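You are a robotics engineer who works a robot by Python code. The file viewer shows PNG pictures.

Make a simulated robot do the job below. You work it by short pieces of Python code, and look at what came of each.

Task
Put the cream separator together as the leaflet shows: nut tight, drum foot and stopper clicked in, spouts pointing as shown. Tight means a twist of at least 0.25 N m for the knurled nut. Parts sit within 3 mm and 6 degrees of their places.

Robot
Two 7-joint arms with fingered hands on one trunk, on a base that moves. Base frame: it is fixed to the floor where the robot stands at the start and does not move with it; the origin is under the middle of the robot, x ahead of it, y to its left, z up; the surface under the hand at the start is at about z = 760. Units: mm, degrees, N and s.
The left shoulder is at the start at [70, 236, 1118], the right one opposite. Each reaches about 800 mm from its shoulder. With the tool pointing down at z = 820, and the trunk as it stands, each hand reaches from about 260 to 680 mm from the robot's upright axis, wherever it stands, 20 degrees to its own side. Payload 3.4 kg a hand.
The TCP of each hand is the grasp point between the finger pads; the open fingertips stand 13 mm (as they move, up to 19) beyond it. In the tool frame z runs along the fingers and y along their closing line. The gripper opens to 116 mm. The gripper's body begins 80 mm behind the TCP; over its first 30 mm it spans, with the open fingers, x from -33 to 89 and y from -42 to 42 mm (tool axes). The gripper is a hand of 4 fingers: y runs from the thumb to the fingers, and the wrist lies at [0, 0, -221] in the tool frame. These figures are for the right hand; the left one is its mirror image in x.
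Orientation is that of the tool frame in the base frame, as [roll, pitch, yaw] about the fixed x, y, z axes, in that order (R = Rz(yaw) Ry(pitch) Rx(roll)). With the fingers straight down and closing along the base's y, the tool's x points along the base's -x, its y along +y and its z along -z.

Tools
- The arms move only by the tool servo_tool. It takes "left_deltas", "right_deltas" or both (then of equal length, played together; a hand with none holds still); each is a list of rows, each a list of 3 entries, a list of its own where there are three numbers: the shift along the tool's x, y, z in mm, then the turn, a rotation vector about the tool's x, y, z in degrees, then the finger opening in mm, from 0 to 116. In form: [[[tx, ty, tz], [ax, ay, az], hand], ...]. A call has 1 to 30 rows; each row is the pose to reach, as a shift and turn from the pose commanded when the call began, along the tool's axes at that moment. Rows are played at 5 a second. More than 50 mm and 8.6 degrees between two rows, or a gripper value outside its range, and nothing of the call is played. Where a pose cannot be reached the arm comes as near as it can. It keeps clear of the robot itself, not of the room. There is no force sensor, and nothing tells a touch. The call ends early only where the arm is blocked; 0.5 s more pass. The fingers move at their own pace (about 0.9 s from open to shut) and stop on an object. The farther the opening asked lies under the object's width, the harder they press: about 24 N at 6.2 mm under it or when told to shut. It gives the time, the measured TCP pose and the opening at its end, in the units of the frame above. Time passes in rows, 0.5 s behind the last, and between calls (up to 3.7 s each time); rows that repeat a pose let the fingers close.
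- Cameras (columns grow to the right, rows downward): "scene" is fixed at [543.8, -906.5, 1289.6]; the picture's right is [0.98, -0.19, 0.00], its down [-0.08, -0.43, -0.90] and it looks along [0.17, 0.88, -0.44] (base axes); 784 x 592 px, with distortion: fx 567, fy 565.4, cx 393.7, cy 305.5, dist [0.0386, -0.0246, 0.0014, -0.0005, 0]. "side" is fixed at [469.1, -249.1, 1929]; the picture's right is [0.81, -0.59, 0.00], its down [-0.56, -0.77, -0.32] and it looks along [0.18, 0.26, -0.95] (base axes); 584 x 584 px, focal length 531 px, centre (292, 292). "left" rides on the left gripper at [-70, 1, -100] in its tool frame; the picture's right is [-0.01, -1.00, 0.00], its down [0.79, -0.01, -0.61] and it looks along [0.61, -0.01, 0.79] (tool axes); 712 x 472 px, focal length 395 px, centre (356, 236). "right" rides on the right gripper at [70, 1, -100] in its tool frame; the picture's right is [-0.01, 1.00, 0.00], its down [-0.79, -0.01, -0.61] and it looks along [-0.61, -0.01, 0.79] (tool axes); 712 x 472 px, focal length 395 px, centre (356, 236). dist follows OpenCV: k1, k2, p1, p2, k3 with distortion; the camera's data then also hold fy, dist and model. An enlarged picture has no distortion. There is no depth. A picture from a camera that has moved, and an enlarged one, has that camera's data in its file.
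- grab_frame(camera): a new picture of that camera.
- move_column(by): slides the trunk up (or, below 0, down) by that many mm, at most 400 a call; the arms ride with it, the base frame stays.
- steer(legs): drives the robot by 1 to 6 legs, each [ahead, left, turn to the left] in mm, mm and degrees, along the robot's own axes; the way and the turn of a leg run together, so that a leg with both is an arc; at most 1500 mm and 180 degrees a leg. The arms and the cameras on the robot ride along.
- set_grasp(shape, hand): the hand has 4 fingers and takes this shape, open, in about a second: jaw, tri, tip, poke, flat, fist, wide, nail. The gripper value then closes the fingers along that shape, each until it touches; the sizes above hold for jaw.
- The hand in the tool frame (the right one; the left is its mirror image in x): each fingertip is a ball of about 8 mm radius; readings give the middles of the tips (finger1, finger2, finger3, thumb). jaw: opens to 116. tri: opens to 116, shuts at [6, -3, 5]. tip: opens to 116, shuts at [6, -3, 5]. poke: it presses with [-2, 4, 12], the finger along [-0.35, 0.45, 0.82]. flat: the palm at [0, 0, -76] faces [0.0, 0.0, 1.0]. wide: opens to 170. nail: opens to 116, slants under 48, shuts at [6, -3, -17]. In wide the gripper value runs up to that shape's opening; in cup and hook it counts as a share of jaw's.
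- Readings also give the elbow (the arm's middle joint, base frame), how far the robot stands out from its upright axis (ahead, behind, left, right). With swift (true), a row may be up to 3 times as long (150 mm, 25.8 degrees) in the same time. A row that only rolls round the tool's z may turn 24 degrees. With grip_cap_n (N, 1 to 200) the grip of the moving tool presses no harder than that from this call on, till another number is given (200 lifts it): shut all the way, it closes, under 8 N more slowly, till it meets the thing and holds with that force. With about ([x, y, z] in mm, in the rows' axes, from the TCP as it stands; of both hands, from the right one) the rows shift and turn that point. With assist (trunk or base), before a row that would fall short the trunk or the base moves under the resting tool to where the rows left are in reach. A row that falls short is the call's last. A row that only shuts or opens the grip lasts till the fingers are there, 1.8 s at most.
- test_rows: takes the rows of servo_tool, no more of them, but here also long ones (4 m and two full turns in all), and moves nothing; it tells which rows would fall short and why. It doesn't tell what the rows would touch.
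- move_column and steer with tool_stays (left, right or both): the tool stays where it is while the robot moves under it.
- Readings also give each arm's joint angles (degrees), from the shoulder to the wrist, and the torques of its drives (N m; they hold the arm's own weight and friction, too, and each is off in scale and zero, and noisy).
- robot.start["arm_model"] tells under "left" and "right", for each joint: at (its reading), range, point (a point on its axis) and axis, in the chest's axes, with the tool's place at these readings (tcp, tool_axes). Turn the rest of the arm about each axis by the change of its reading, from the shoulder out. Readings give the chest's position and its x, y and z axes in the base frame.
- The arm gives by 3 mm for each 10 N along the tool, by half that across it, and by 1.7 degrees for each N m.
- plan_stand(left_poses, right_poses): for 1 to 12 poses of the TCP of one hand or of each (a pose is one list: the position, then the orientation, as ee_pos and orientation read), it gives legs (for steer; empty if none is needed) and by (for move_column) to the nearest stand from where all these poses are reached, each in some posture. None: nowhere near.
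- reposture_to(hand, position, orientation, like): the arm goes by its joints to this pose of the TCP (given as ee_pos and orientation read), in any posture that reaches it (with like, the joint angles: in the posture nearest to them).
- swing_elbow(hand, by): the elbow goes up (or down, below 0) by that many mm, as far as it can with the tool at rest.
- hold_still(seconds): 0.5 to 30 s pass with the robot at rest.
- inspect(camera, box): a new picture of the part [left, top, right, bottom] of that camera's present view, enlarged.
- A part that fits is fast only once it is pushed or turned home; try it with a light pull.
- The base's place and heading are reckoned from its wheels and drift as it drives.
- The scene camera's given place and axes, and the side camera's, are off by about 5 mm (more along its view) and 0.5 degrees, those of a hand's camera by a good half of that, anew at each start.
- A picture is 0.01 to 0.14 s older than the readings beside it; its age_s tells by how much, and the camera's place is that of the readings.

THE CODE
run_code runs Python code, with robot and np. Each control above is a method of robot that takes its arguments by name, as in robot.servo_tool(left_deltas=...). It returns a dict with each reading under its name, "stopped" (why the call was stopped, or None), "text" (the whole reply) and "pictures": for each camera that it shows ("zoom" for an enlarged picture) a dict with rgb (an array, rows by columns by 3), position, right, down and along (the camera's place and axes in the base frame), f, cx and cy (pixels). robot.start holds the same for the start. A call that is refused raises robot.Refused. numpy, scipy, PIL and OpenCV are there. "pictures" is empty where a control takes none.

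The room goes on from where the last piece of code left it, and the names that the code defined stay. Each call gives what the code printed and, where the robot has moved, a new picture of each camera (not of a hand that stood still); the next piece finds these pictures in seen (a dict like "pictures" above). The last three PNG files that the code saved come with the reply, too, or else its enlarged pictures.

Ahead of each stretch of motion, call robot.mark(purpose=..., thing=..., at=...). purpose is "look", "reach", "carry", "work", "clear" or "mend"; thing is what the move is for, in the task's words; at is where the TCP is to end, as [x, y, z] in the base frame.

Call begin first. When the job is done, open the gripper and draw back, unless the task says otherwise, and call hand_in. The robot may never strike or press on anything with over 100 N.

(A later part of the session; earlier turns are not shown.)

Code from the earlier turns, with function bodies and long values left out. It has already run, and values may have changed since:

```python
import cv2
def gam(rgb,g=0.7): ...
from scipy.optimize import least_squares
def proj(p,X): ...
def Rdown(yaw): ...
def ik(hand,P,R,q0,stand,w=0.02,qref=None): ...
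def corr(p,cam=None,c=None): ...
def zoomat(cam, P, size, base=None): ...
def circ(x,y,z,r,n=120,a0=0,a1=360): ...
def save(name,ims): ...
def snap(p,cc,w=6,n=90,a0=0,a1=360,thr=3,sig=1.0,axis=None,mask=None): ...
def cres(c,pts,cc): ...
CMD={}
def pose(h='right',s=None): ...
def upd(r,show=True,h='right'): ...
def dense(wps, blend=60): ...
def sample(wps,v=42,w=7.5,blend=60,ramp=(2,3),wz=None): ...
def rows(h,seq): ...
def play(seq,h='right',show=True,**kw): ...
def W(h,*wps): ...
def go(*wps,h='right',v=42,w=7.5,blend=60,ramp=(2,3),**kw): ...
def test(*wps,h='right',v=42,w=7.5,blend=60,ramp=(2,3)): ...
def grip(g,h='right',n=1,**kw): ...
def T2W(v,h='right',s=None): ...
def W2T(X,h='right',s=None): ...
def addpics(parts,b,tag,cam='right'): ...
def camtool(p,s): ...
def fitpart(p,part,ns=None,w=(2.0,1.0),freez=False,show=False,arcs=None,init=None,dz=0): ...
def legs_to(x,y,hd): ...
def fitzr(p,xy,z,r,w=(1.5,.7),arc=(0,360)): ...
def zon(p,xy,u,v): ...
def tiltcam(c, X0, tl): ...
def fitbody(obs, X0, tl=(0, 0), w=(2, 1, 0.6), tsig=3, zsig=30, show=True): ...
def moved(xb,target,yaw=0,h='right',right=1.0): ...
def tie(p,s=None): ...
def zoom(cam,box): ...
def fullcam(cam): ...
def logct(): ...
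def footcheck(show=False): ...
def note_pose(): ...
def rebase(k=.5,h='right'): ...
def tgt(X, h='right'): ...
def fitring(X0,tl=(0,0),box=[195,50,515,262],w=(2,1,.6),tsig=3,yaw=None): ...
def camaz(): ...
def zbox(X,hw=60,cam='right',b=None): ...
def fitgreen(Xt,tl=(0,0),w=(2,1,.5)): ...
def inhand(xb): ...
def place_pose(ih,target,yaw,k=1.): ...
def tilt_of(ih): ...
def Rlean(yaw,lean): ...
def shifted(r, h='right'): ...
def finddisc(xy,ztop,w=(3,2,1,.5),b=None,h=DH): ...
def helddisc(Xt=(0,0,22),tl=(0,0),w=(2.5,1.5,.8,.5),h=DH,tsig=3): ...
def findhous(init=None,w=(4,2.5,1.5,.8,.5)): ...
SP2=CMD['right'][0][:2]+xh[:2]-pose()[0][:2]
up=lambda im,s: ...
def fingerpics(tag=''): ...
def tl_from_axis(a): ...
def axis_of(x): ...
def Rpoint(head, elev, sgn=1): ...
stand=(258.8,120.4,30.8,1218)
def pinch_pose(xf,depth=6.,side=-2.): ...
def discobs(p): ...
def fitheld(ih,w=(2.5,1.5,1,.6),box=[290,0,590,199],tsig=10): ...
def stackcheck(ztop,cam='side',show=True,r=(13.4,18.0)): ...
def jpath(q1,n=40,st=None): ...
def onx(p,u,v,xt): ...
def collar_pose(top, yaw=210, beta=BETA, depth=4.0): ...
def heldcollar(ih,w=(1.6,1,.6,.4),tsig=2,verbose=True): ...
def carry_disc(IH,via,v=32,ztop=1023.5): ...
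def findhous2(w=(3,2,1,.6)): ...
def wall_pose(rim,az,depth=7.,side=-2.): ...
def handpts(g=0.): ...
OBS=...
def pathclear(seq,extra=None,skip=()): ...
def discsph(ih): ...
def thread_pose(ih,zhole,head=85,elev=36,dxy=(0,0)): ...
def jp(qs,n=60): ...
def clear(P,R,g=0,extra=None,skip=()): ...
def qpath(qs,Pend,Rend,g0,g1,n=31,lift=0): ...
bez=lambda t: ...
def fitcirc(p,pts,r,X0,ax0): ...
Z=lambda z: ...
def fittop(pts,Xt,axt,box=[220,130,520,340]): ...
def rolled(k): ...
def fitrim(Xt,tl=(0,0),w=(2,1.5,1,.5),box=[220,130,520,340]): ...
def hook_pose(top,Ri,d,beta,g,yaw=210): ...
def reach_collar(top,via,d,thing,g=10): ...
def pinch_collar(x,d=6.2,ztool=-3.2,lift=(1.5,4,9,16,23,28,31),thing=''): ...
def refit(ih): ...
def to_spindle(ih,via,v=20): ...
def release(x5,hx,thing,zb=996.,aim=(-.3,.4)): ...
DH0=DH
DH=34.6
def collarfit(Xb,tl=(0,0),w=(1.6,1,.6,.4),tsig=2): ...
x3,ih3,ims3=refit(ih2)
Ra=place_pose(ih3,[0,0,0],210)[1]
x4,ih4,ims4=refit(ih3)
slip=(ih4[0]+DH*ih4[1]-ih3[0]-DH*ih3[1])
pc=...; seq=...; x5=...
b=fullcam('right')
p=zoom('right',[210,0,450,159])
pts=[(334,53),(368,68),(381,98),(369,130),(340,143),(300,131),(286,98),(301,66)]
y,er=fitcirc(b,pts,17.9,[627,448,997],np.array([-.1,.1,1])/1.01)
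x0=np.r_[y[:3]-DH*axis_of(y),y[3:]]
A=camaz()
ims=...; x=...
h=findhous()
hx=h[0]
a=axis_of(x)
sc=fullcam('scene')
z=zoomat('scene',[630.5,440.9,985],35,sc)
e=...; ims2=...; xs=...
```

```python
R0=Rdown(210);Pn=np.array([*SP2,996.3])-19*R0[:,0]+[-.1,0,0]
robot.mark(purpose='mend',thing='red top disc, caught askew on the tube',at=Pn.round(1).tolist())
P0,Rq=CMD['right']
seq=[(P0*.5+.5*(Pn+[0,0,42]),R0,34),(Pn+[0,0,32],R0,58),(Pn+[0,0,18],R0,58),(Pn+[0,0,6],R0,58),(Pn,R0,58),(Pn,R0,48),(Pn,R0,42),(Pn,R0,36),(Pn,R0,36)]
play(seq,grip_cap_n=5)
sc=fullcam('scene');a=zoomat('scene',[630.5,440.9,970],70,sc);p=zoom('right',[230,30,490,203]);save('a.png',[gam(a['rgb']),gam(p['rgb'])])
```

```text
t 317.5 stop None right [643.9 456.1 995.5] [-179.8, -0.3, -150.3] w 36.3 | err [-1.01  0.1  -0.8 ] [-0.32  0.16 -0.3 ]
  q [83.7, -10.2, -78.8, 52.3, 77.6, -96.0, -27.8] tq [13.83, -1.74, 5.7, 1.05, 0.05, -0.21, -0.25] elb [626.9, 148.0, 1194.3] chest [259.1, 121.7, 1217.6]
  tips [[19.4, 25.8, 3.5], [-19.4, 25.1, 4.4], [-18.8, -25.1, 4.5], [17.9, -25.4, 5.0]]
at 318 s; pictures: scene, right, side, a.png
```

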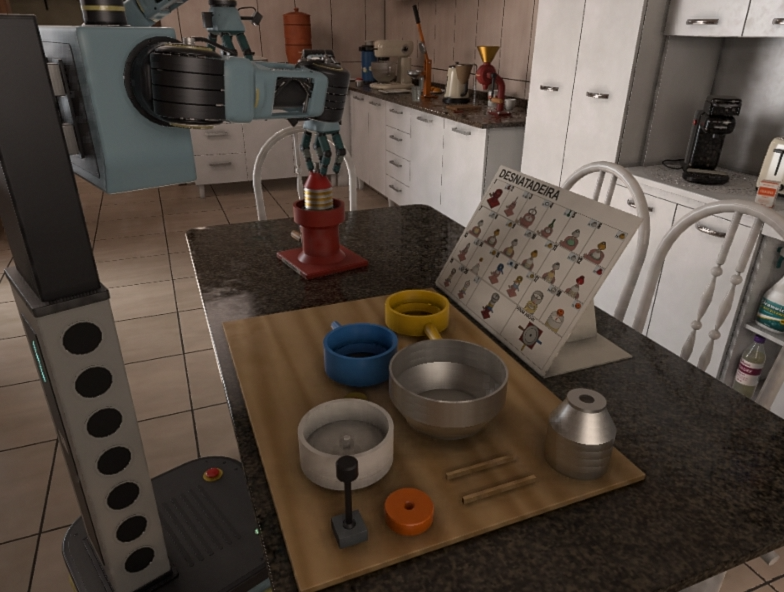

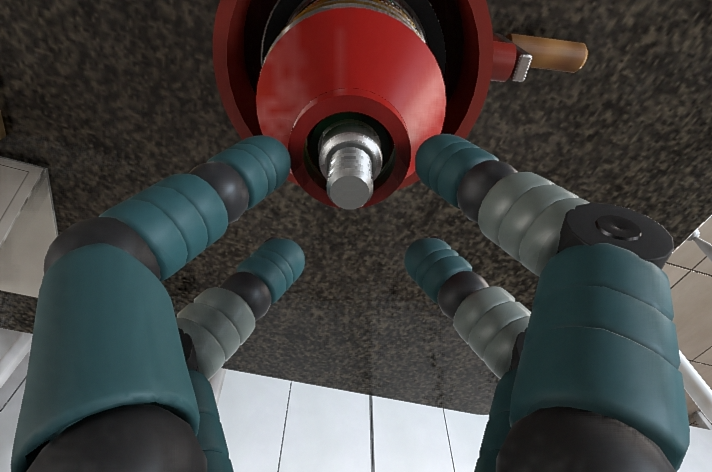

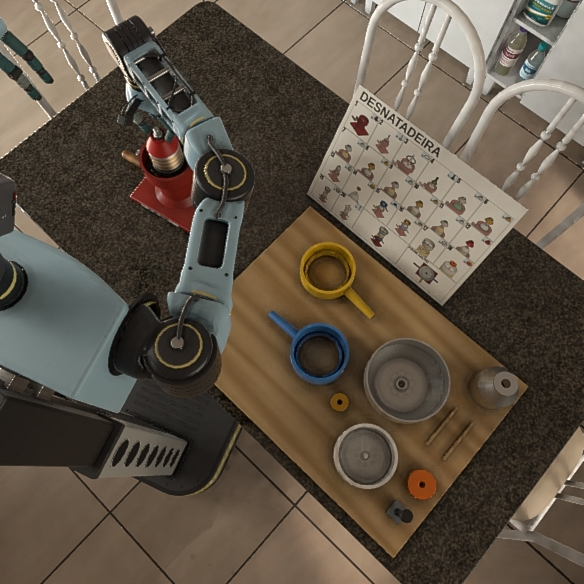

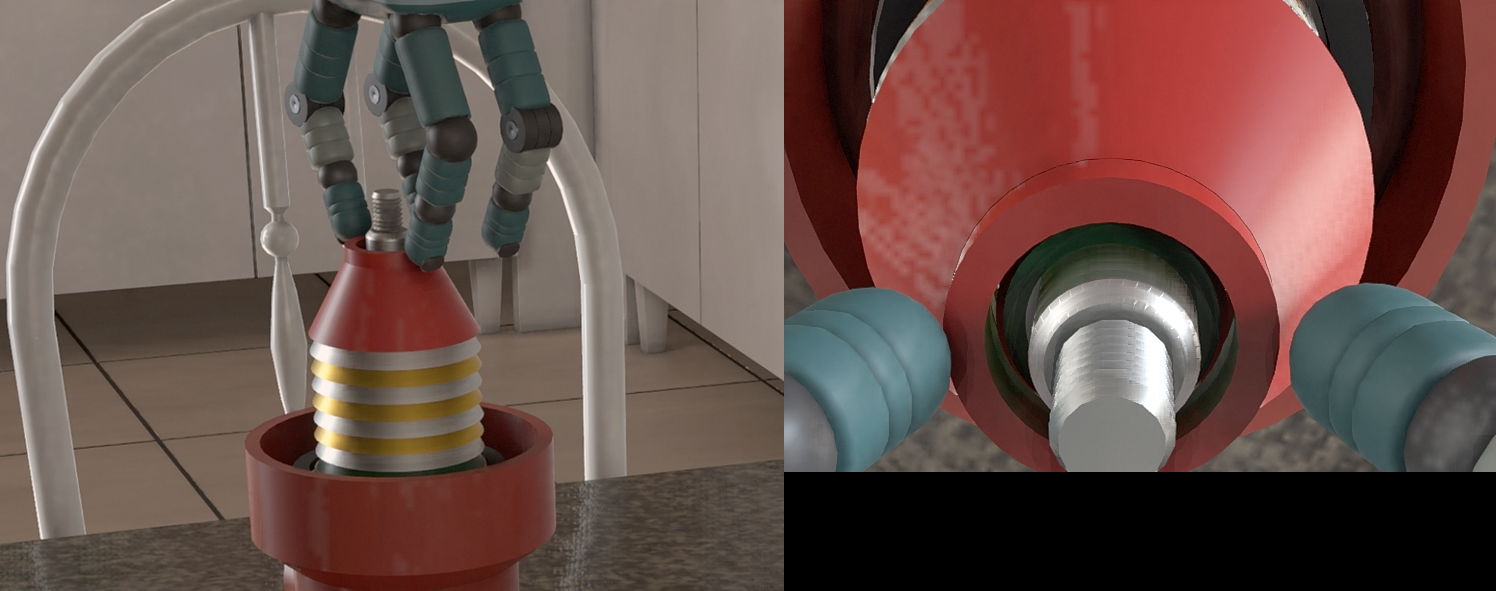

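```python
DH=DH0
OBS['cone']=(*SP2,20,990);OBS['cone2']=(*SP2,28,972);OBS['cone3']=(*SP2,35,958)
HO=np.array([914.,-360.5])
for yaw,ln in((165,12),(170,10),(175,14),(165,8)):
    Rh=Rlean(yaw,ln);Ph=np.r_[HO,816.]-Rh@[0,0,4.5]
    q,er,el=ik('right',Ph,Rh,[48,70,-64,40,98,-70,-110],stand);q2,er2,_=ik('right',Ph+[0,0,80],Rh,q,stand);print(yaw,ln,Rh[:,2],q.round(),round(er,1),q2.round(),round(er2,1))
Rh=Rlean(165,12);Ph=np.r_[HO,816.]-Rh@[0,0,4.5];Pk=Ph+[0,0,76]
P0=CMD['right'][0]
wp=[(P0+[0,0,45],R0,50),([700,290,1045],Rlean(205,2),70),(Pk+[-25,60,35],Rh,90),(Pk,Rh,90)]
seq=sample(W('right',*wp),45,7.5,[22,120,30],(2,3));print(len(seq),pathclear(seq))
print(robot.test_rows(right_deltas=rows('right',seq+[(Ph+[0,0,38],Rh,90),(Ph,Rh,90)]))['text'])
```

```text
165 12 [ 0.2  -0.05 -0.98] [ 34.  83. -70.  45. 112. -49. -89.] 0.0 [ 37.  94. -65.  57. 107. -57. -83.] 0.0
170 10 [ 0.17 -0.03 -0.98] [ 34.  80. -66.  39. 111. -54. -97.] 0.0 [ 37.  92. -63.  53. 107. -61. -91.] 0.0
175 14 [ 0.24 -0.02 -0.97] [  32.   84.  -71.   46.  118.  -46. -102.] 0.0 [ 35.  96. -66.  58. 113. -53. -96.] 0.0
165 8 [ 0.13 -0.04 -0.99] [ 37.  77. -65.  34. 107. -58. -93.] 0.0 [ 40.  89. -62.  49. 104. -65. -86.] 0.0
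23 {'cone': (9.2, 0), 'spin': (5.3, 0), 'hood': (14.0, 22), 'cone2': (25.3, 0), 'cone3': (39.3, 0)}
every row is in reach
right fingertips at the last pose, as now bent (base frame): [[902.0, -331.0, 813.0], [938.0, -342.0, 821.0], [925.0, -390.0, 821.0], [890.0, -382.0, 813.0]]
at 318 s; pictures: scene, side
```

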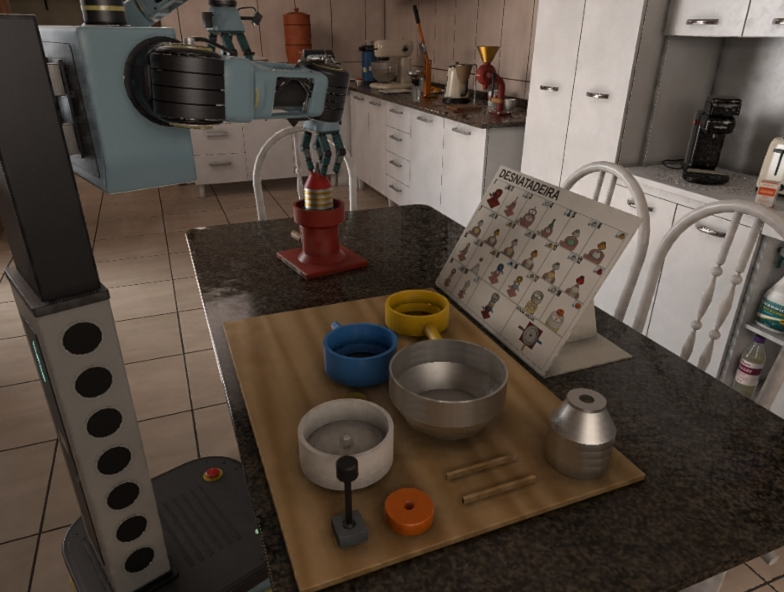

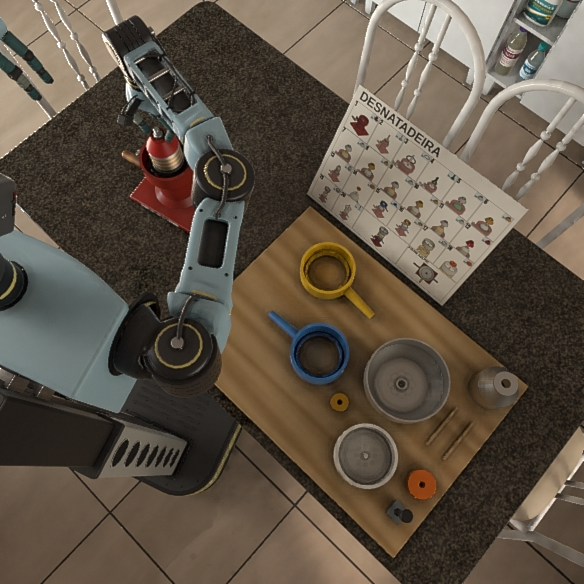

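```python
Rh=Rlean(170,10);Ph=np.r_[HO,816.]-Rh@[0,0,4.5];Pk=Ph+[0,0,76]
wp=[(P0+[0,0,48],R0,56),([700,290,1048],Rlean(205,2),72),(Pk+[-25,60,35],Rh,90),(Pk,Rh,90)]
seq=sample(W('right',*wp),45,7.5,[20,120,30],(2,3));print(len(seq),pathclear(seq))
robot.mark(purpose='reach',thing='drum hood',at=Ph.round(1).tolist())
play(seq)
p=zbox([*HO,860],hw=130)
HH=97.5
x,e,ims=fitbody([(p,HH,9.46),(p,HH,23.9)],[*HO,771.5],w=(4,2.5,1.5,1,.5),tsig=.05);print(x,x[2]+HH,e)
im=ims[0];c=corr(p)
for z,r in((58,41.3),(0,41.3)):
    for u,v in proj(c,circ(x[0],x[1],x[2]+z,r,n=60)): cv2.circle(im,(int(u),int(v)),1,(0,255,255),-1)
save('a.png',im)
```

```text
23 {'cone': (9.7, 0), 'spin': (6.1, 0), 'hood': (14.6, 22), 'cone2': (25.3, 0), 'cone3': (39.3, 0)}
t 323.4 stop None right [ 912.4 -360.9  895.6] [-180.0, 10.2, 170.0] w 91.2 | err [-0.83 -0.54 -0.83] [-0.03 -0.2  -0.  ]
  q [64.1, 91.7, -89.6, 53.6, 106.5, -59.9, -90.4] tq [4.23, 6.03, 5.29, -1.36, 0.02, -0.03, -0.27] elb [592.5, -274.7, 1210.3] chest [261.3, 117.8, 1219.0]
  tips [[19.6, 52.1, 4.5], [-18.9, 52.0, 4.8], [-19.2, -53.5, 4.4], [19.2, -53.1, 4.5]]
[ 913.5  -361.99  770.36    0.     -0.  ] 867.8572592860544 0.32
at 323 s; pictures: scene, right, side, a.png
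```

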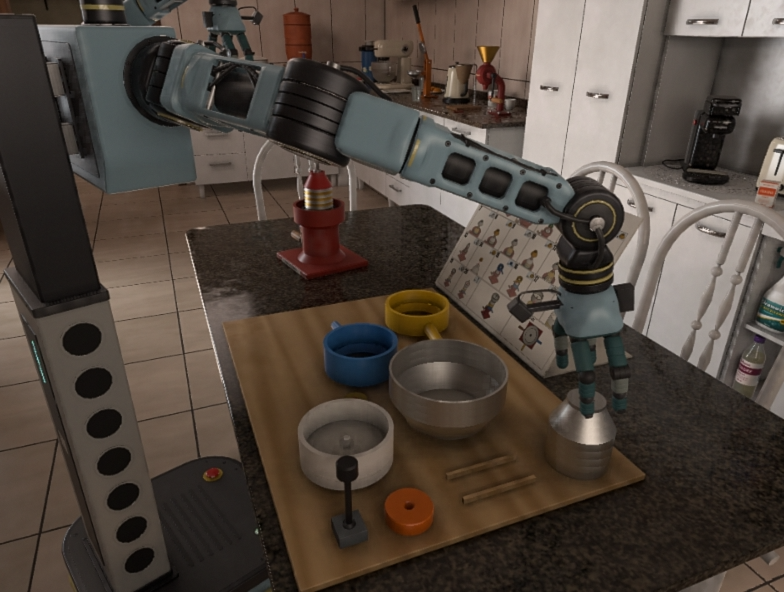

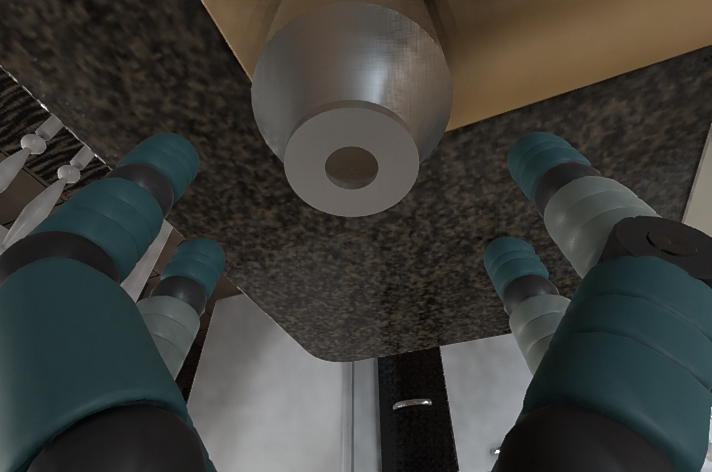

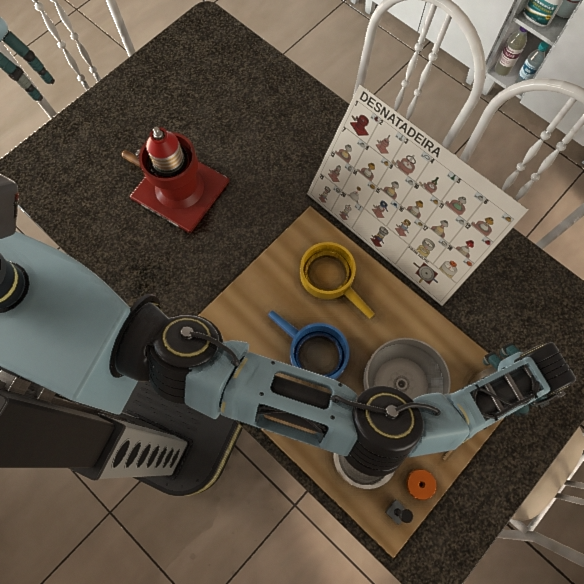

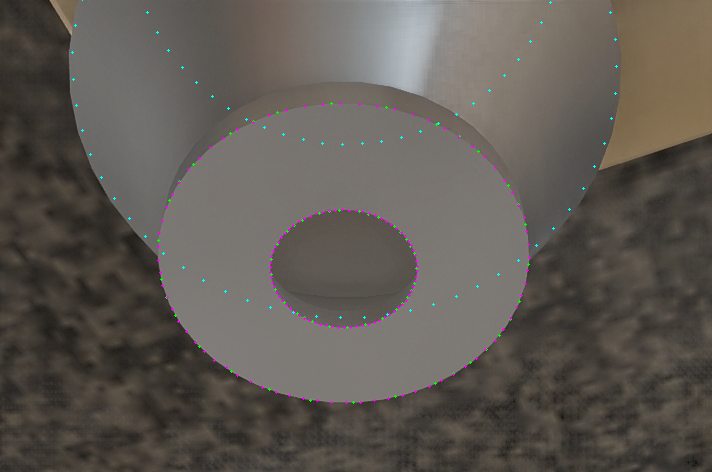

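```python
A=camaz();pf=zoom('right',[200,0,510,205])
def shoulder(p,x,z0,r0,arc):
    c=corr(p);pts=snap(p,(x[0],x[1],x[2]+z0,r0),w=12,n=72,a0=arc[0],a1=arc[1])
    s=least_squares(lambda y:cres(c,pts,(x[0],x[1],x[2]+y[0],y[1])),[z0,r0],loss='cauchy');return s.x,np.median(abs(s.fun))
print(shoulder(pf,x,59.5,41.3,(A+80,A+280)))
Ph=tgt(np.r_[x[:2],815.5]-Rh@[0,0,4.5])
go((Ph+[0,0,25],Rh,90),(Ph,Rh,90),v=22,blend=5,ramp=(1,3),show=False)
grip(0,n=4,grip_cap_n=22)
p=zoom('right',[150,100,560,420]);x1,e,ims1=fitbody([(p,HH,9.46),(p,HH,23.9)],x[:3],w=(2.5,1.5,1,.5),tsig=1);print(x1,e,inhand(x1))
robot.mark(purpose='carry',thing='drum hood over the discs',at=[*SP2,948])
play([(Ph+[0,0,dz],Rh,0) for dz in(2,7,16,28,38,42)])
ih=inhand(x1) if False else None
p=zoom('right',[150,100,560,420]);x2,e,ims2=fitbody([(p,HH,9.46),(p,HH,23.9)],x1[:3]+[0,0,42],w=(2.5,1.5,1,.5),tsig=2);ihH=inhand(x2);print(x2,e,ihH);save('a.png',ims1+ims2)
```

```text
(array([58.71, 41.75]), np.float64(0.2990439185090882))
t 327.3 stop None right [ 913.1 -362.8  820.8] [179.9, 10.2, 170.0] w 68.4 | err [-0.46 -1.48  0.04] [ 0.06 -0.21  0.02]
  q [53.6, 81.2, -94.1, 40.5, 121.3, -50.7, -98.6] tq [5.87, 7.99, 4.62, -2.42, 0.15, -0.02, -0.3] elb [619.3, -250.7, 1176.1] chest [261.6, 117.5, 1219.0]
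  tips [[18.4, 42.4, 5.2], [-18.8, 42.2, 5.2], [-18.9, -42.2, 4.6], [18.0, -43.8, 4.6]]
[ 913.42 -362.77  770.15    0.02   -0.07] 0.13 (array([ 8.66, -0.  , 49.9 ]), array([-0.18,  0.  , -0.98]))
t 329.0 stop None right [ 913.7 -362.   862.7] [-180.0, 10.2, 170.0] w 68.4 | err [ 0.14 -0.68 -0.06] [-0.03 -0.2  -0.  ]
  q [58.8, 88.2, -90.9, 49.4, 112.0, -55.3, -93.0] tq [5.7, 8.21, 5.86, -2.25, 0.02, 0.04, -0.34] elb [602.5, -267.2, 1199.4] chest [259.4, 117.7, 1218.9]
  tips [[18.4, 42.4, 5.2], [-19.0, 42.1, 4.7], [-18.9, -42.2, 4.6], [19.3, -41.5, 4.0]]
[ 914.13 -361.99  811.93   -0.08   -0.05] 0.15 (array([ 8.58,  0.09, 50.05]), array([-0.18,  0.  , -0.98]))
at 329 s; pictures: scene, right, side, a.png
```

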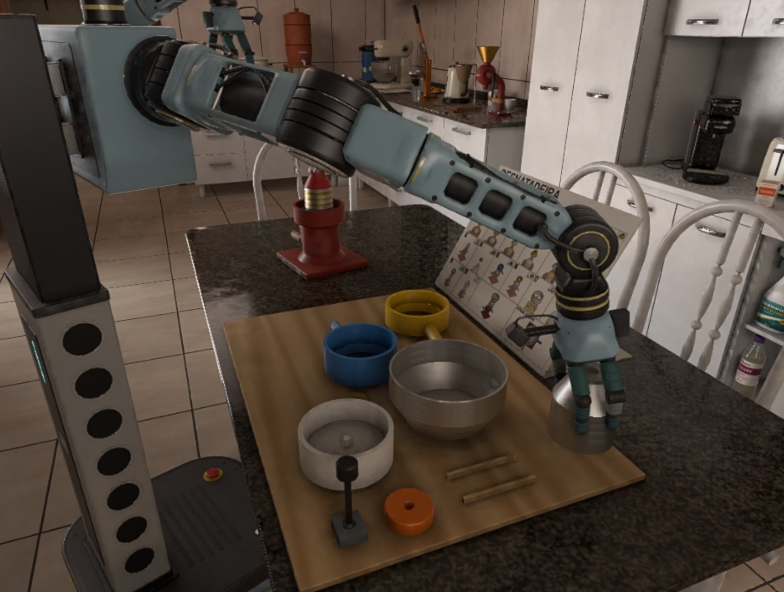

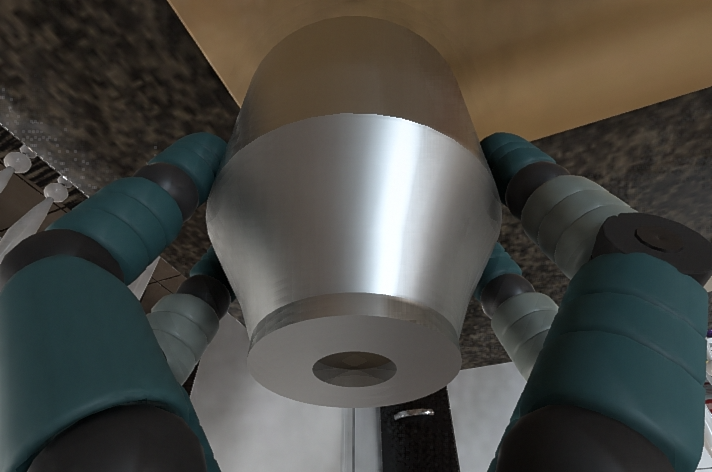

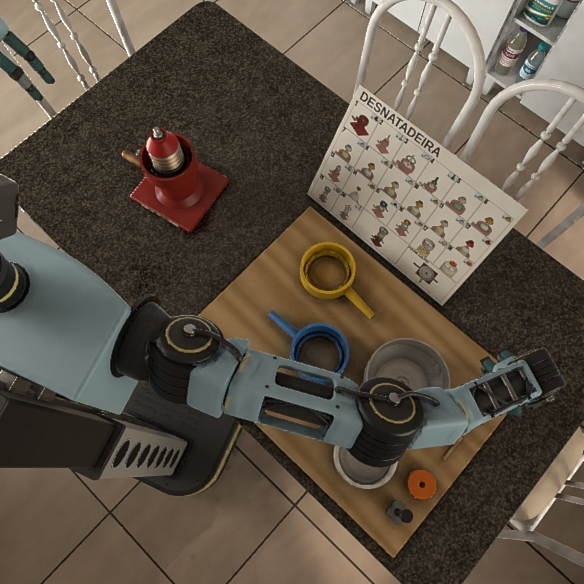

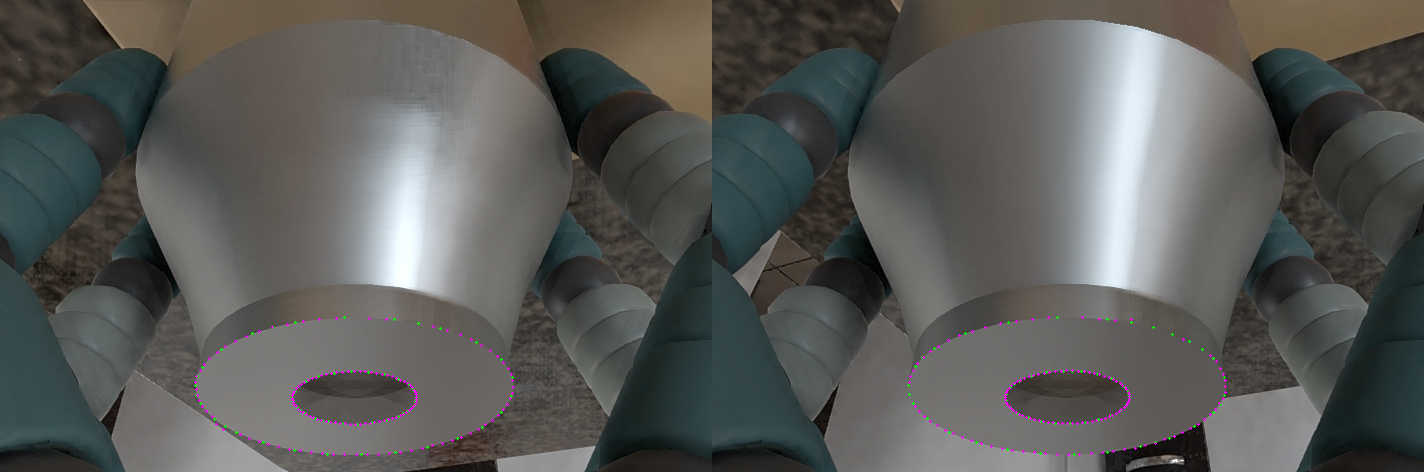

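```python
OBS.pop('hood')
def ringsph(ih,prof):
    a=ih[1];u=np.cross(a,[0,1.,0]);u/=np.linalg.norm(u);v=np.cross(a,u)
    return np.array([[*(ih[0]+h*a+r*(np.cos(t)*u+np.sin(t)*v)),2] for h,r in prof for t in np.linspace(0,6.283,25)[:-1]])
HS=ringsph(ihH,((3,40),(30,40),(58,40)))
Pe,Re=place_pose(ihH,[*SP2,1016],210)
Rmid=place_pose(ihH,[0,0,0],195)[1]
wp=[(CMD['right'][0]+[-8,10,75],Rh,0),([760,120,1040],Rmid,0),(Pe+[14,-70,12],Re,0),(Pe,Re,0)]
seq=sample(W('right',*wp),38,7.5,[40,150,50],(2,4));print(len(seq),pathclear([(s[0],s[1],68) for s in seq],HS))
print(robot.test_rows(right_deltas=rows('right',seq))['text'])
```

```text
28 {'cone': (30.6, 25), 'spin': (12.3, 25)}
every row is in reach
right fingertips at the last pose, as now bent (base frame): [[592.0, 474.0, 1058.0], [624.0, 493.0, 1065.0], [666.0, 420.0, 1065.0], [634.0, 401.0, 1059.0]]
at 329 s; pictures: scene, side
```

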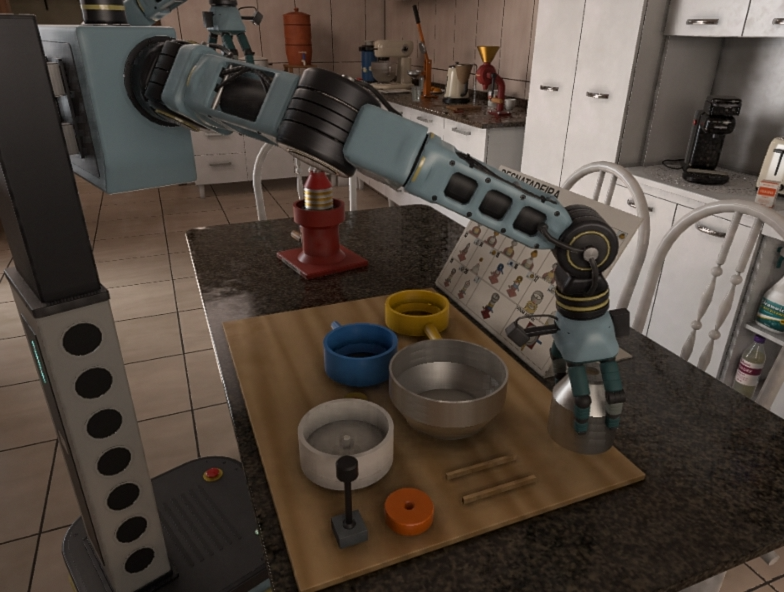

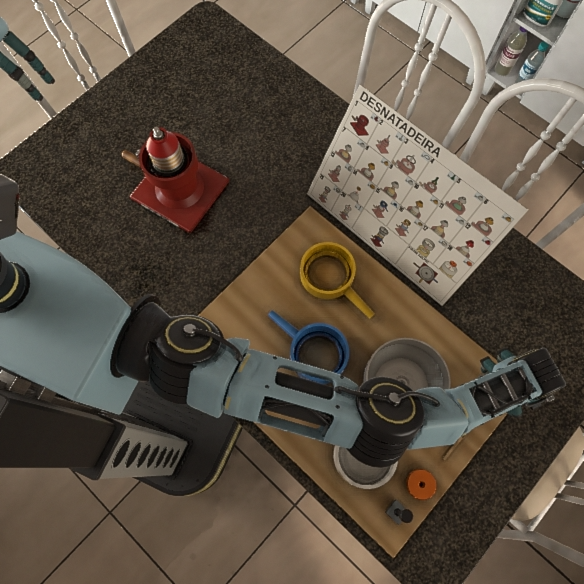

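```python
wp=[(CMD['right'][0]+[-8,10,75],Rh,0),([760,120,1040],Rmid,0),(Pe+[12,-66,14],Re,0),(Pe+[0,0,7],Re,0),(Pe+[0,0,-48],Re,0)]
seq=sample(W('right',*wp),40,7.5,[40,150,45,12],(2,5));print(len(seq),pathclear([(s[0],s[1],68) for s in seq[:-5]],HS),[s[0].round() for s in seq[-9:]])
play(seq)
def hoodfit(ih):
    A=camaz();p=zoom('right',[50,0,660,420]);x,e,ims=fitbody([(p,HH,9.46),(p,HH,23.9),(p,58.7,41.75,(A-60,A+60))],T2W(ih[0]),tl_from_axis(pose()[1]@ih[1]),w=(1.5,1,.5),tsig=2);print('hood',x,e,inhand(x),'top',x[:3]+HH*axis_of(x));return x,inhand(x),ims
x3,ih3,ims3=hoodfit(ihH);save('a.png',ims3)
```

```text
28 {'cone': (38.5, 22), 'spin': (19.5, 22)} [array([ 682.,  289., 1067.]), array([ 666.,  325., 1072.]), array([ 650.,  361., 1077.]), array([ 638.,  399., 1078.]), array([ 631.,  431., 1075.]), array([ 628.,  446., 1059.]), array([ 628.,  446., 1039.]), array([ 628.,  446., 1025.]), array([ 628.,  446., 1019.])]
t 336.1 stop None right [ 629.8  445.7 1017.6] [180.0, 10.0, -150.0] w 67.9 | err [ 1.44 -0.52 -1.17] [-0.1   0.03 -0.01]
  q [87.6, -2.8, -83.3, 73.1, 75.8, -93.3, -14.6] tq [13.94, -0.98, 7.5, 0.36, -0.19, -0.09, -0.25] elb [649.8, 126.2, 1211.1] chest [259.7, 120.8, 1218.0]
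  tips [[18.4, 42.4, 5.2], [-19.2, 42.9, 5.2], [-18.9, -42.2, 4.6], [19.3, -41.5, 4.0]]
hood [631.   446.81 966.35   0.44  -0.73] 0.09 (array([ 7.33,  0.36, 50.74]), array([-0.16, -0.  , -0.99])) top [ 629.76  446.06 1063.84]
at 336 s; pictures: scene, right, side, a.png
```

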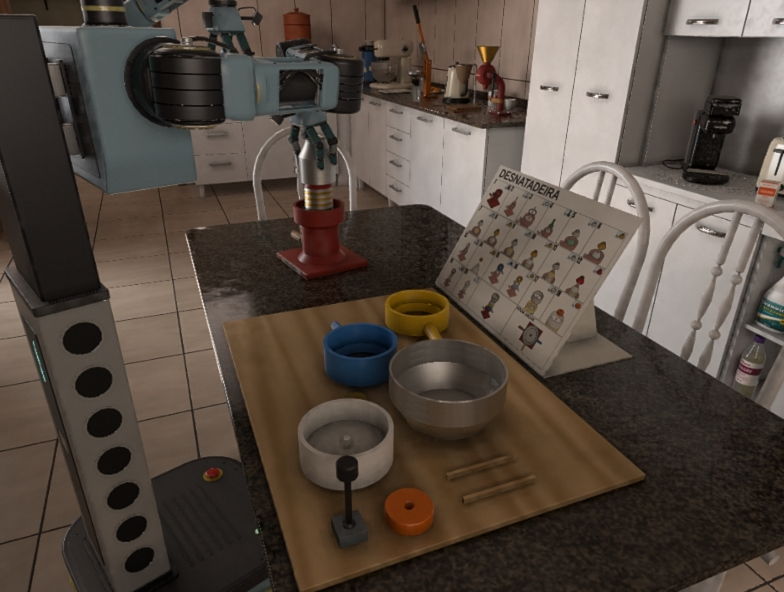

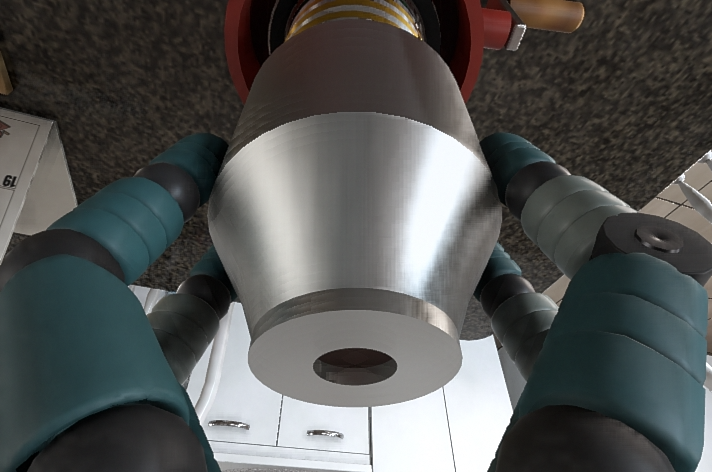

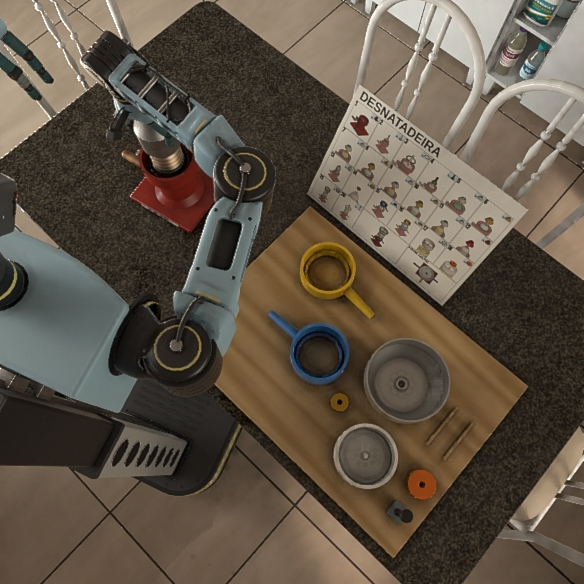

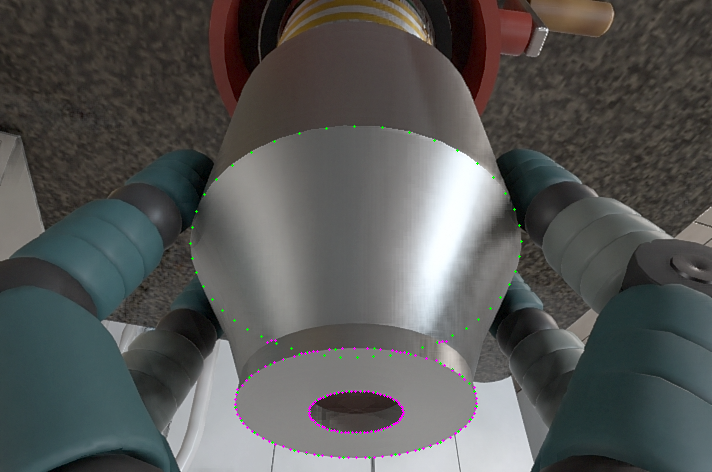

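```python
def hoodfit(ih):
    A=camaz();p=zoom('right',[50,0,660,420]);x,e,ims=fitbody([(p,HH,9.46),(p,HH,23.9),(p,58.7,41.75,(A+125,A+235)),(p,1.3,41.75,(A+130,A+230))],T2W(ih[0]),tl_from_axis(pose()[1]@ih[1]),w=(1.5,1,.5),tsig=2);print('hood',x,e,inhand(x),'top',x[:3]+HH*axis_of(x));return x,inhand(x),ims
x3,ih3,ims3=hoodfit(ih3)
A=camaz();ph=zoom('right',[190,0,520,219]);arcs=[(A+60,A+130),(A+230,A+300)]
hx,e,ih_=fitbody([(ph,910.2,r,a) for r in(55.68,61.79) for a in arcs],[629.8,446,0],w=(3,2,1,.5),tsig=.02,zsig=.7);print(hx,e)
save('a.png',ims3+ih_)
```

```text
hood [630.67 446.48 966.44   0.3   -0.63] 0.16 (array([ 7.76,  0.24, 50.59]), array([-0.16,  0.  , -0.99])) top [ 629.59  445.98 1063.93]
[629.49 445.68   0.22   0.    -0.  ] 0.24
at 336 s; pictures: a.png
```

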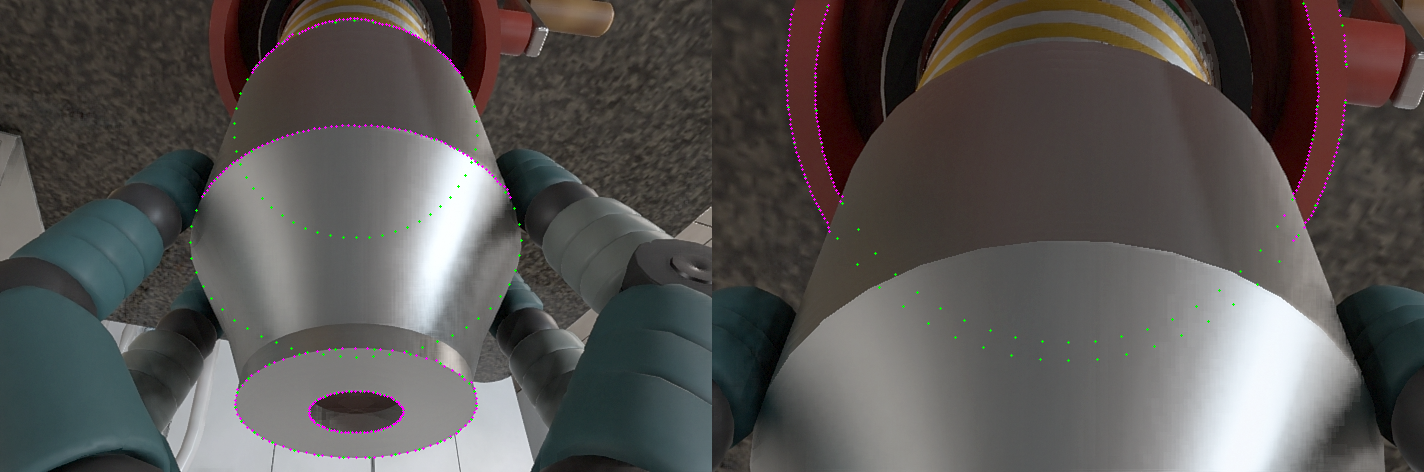

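```python
Pd,Rd=moved(x3,[hx[0],hx[1],906.5])
play([(Pd+[0,0,dz],Rd,0) for dz in(54,42,29,17,8,2,0)])
x4,ih4,ims4=hoodfit(ih3)
p=zoom('right',[270,310,440,423]);xs,e,imS=fitbody([(p,1009.1,4.9)],[hx[0],hx[1],0],w=(2,1,.5),tsig=.02,zsig=.3);print('spindle',xs,e)
save('a.png',ims4+imS)
```

```text
t 338.2 stop None right [628.5 445.2 959.5] [-179.8, 9.2, -150.0] w 67.9 | err [ 0.74 -0.49  0.64] [-0.38 -0.01 -0.04]
  q [81.7, -2.8, -86.9, 72.0, 71.9, -88.4, -14.7] tq [13.92, -1.5, 7.86, 0.87, -0.16, -0.07, -0.31] elb [650.4, 124.2, 1180.0] chest [259.7, 120.8, 1218.0]
  tips [[18.4, 42.4, 5.2], [-19.2, 42.9, 5.2], [-18.9, -42.2, 4.6], [19.3, -41.5, 4.0]]
hood [628.92 445.56 908.32  -0.21  -0.11] 0.12 (array([ 7.65,  0.27, 50.61]), array([-0.16,  0.  , -0.99])) top [ 628.73  445.91 1005.82]
spindle [628.31 445.87   1.06   0.    -0.  ] 0.22
at 338 s; pictures: scene, right, side, a.png
```

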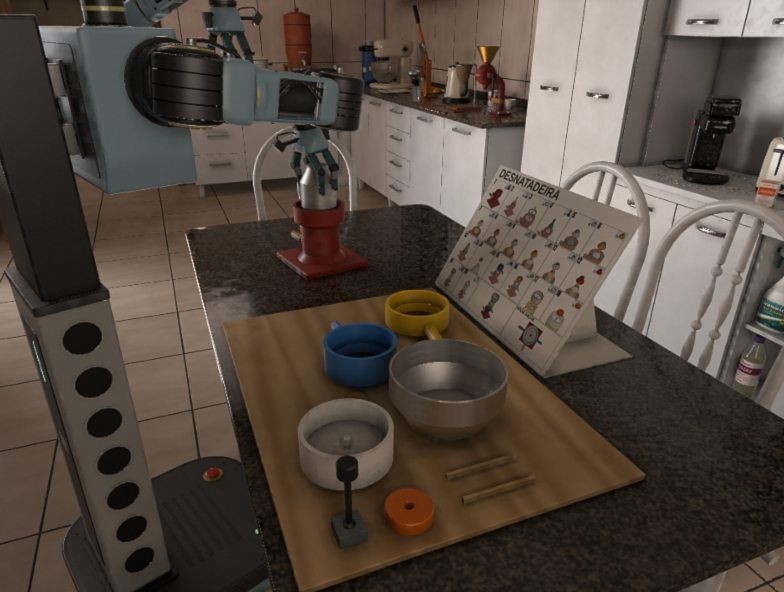

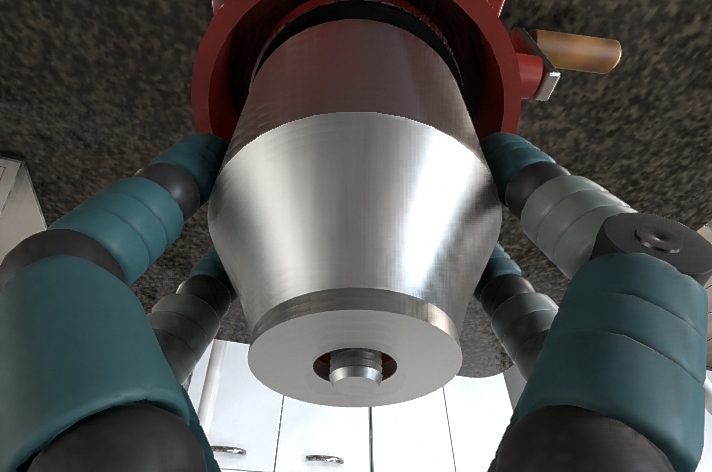

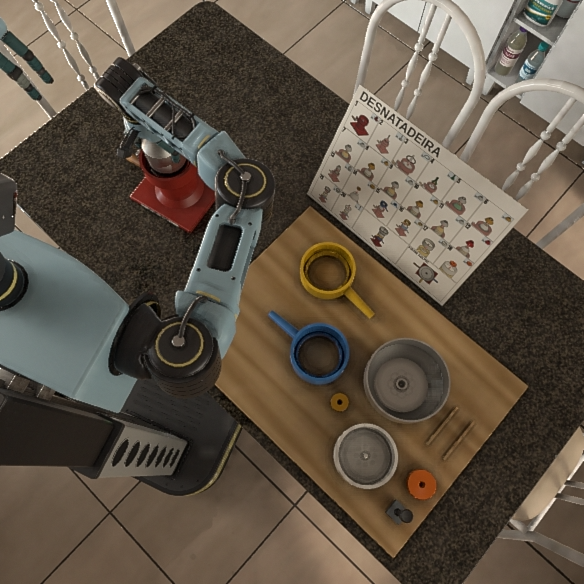

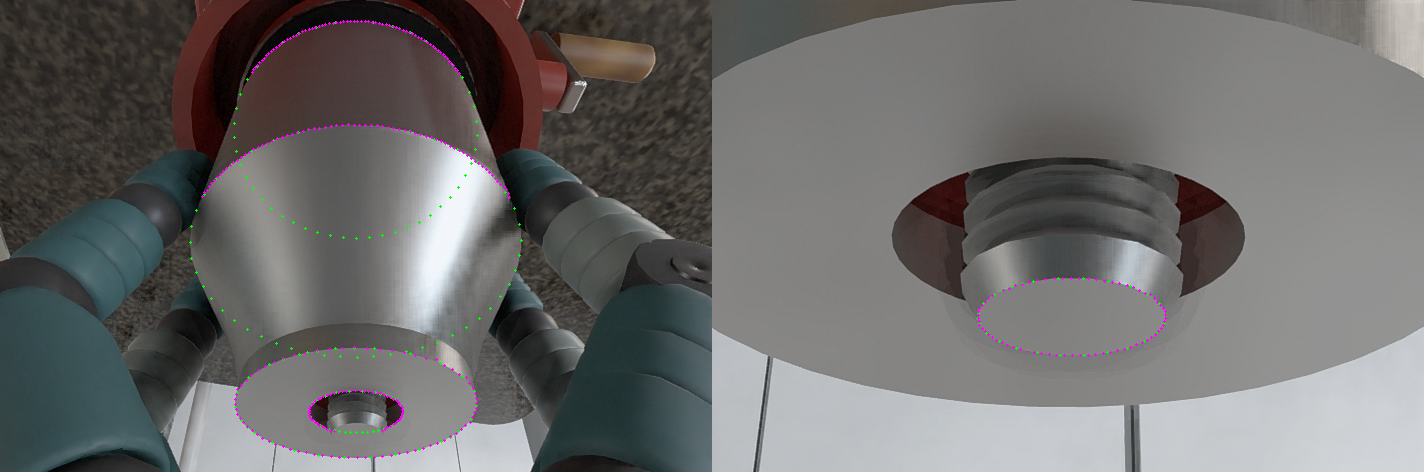

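```python
Pd2=Pd+[-.3,0,0]
play([(Pd2+[0,0,-dz],Rd,0) for dz in(3,6,8.5,10.5)])
x5,ih5,ims5=hoodfit(ih4)
p=zoom('right',[250,330,460,470]);xs,e,imS=fitbody([(p,1009.1,4.9)],[628.3,445.9,1],w=(3,2,1,.5),tsig=.02,zsig=2);print('spindle',xs,e,'sticks out',1009.1+xs[2]-(x5[2]+HH))
sc=fullcam('scene');a=zoomat('scene',[630.5,440.9,960],70,sc)
save('a.png',ims5+imS);save('b.png',gam(a['rgb']))
```

```text
t 339.7 stop None right [627.8 445.2 950.2] [-179.9, 9.3, -150.2] w 67.9 | err [ 0.34 -0.49  1.84] [-0.24 -0.04 -0.22]
  q [82.4, -2.7, -88.9, 71.9, 73.2, -86.6, -14.3] tq [11.75, -1.07, 6.1, 0.89, 0.1, -0.27, -0.27] elb [649.2, 123.7, 1179.4] chest [258.2, 120.9, 1214.7]
  tips [[18.4, 42.4, 5.2], [-19.2, 42.9, 5.2], [-18.9, -42.2, 4.6], [19.3, -41.5, 4.0]]
hood [628.27 445.73 899.21  -0.03  -0.07] 0.12 (array([ 7.58,  0.32, 50.43]), array([-0.16, -0.  , -0.99])) top [628.15 445.79 996.71]
spindle [627.77 445.8    0.97  -0.     0.  ] 0.18 sticks out 13.36082114295732
at 340 s; pictures: scene, right, side, a.png, b.png
```

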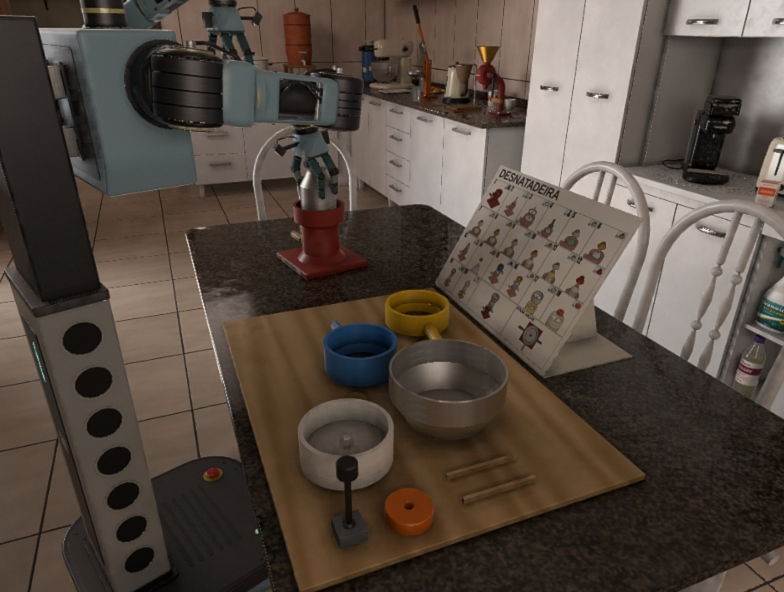

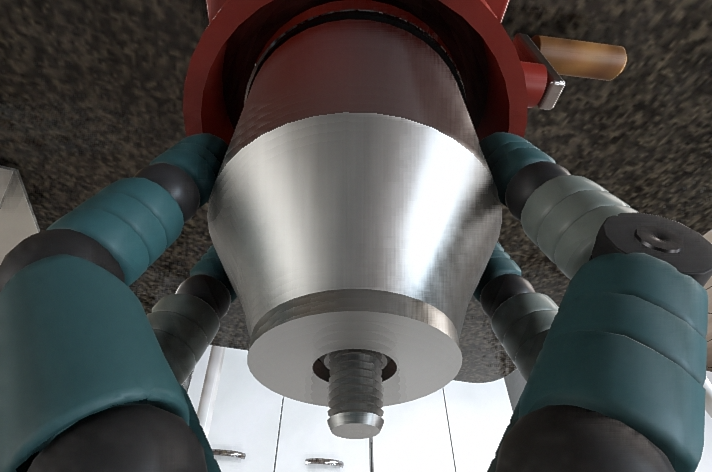

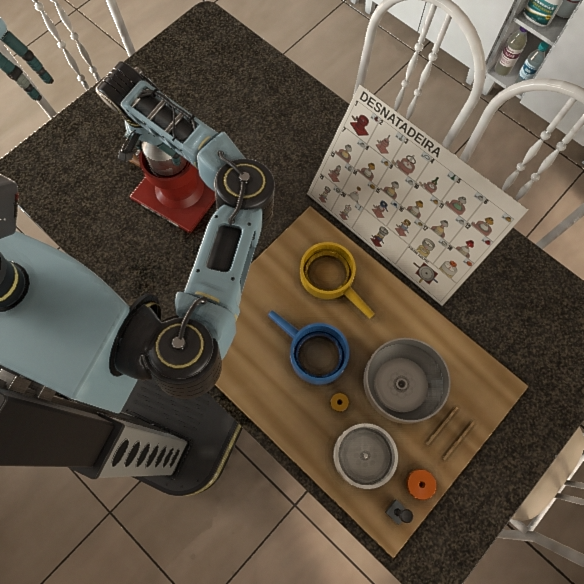

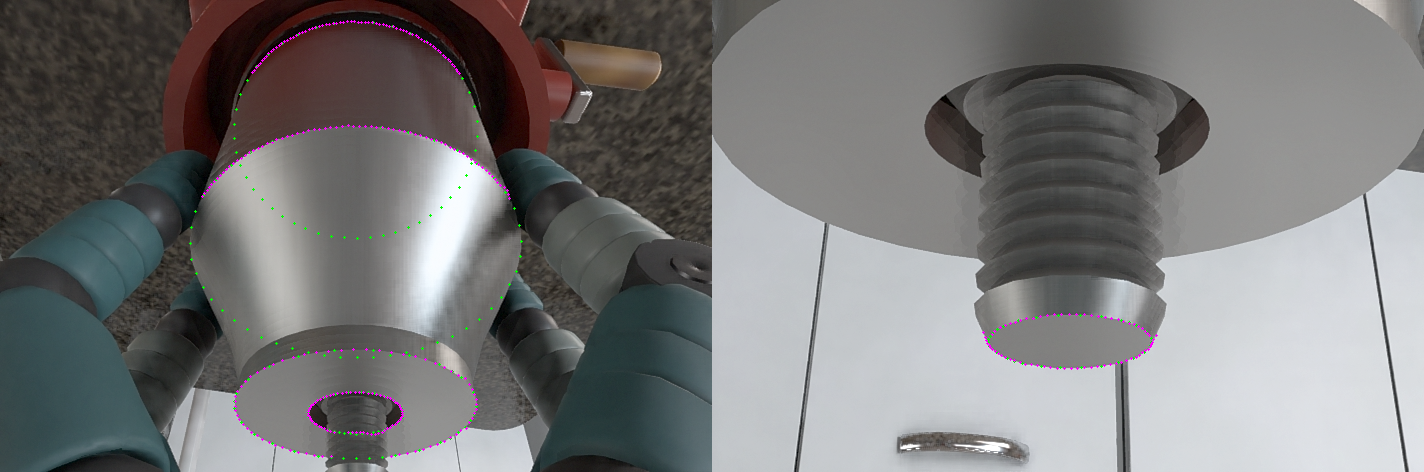

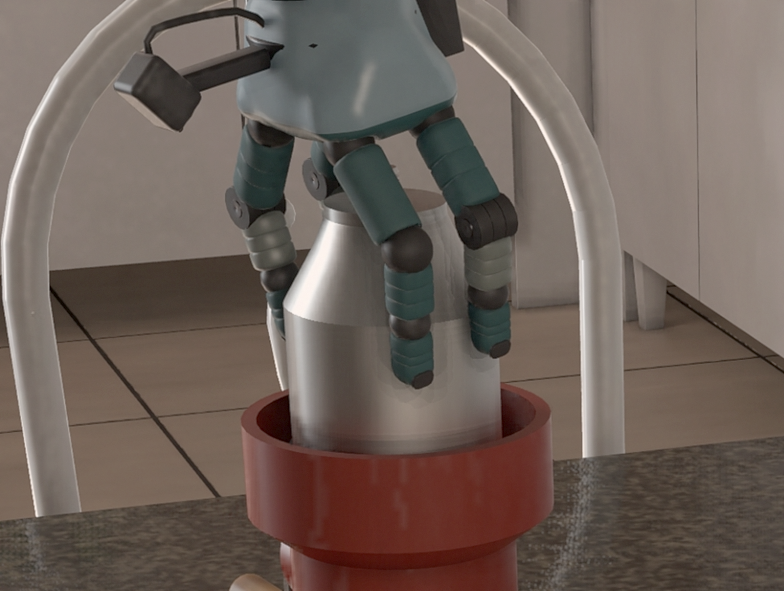

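```python
sc=fullcam('scene');sd=fullcam('side')
a=zoomat('scene',[700,-230,810],85,sc);b=zoomat('side',[640,-205,800],90,sd)
ca,cb=corr(a),corr(b);ia,ib=gam(a['rgb']).copy(),gam(b['rgb']).copy()
for z,r in((854.9,84.8),(820,84.8),(800,72),(771.5,45)):
    for c_,I in((ca,ia),(cb,ib)):
        for u,v in proj(c_,circ(758.5,-248.1,z,r,n=60)): cv2.circle(I,(int(u),int(v)),1,(0,255,0),-1)
save('a.png',[ia,ib])
p=fullcam('right');c=corr(p);im=up(gam(p['rgb']),2)
for y in range(-70,71,10):
    for z in range(-60,11,10):
        u,v=proj(c,T2W([19,y,z]))*2+.5;cv2.circle(im,(int(u),int(v)),4 if (y==0 or z==0) else 2,(255,255,0) if (y==0 or z==0) else (255,0,0),-1)
save('b.png',im)
```

```text
at 340 s; pictures: a.png, b.png
```

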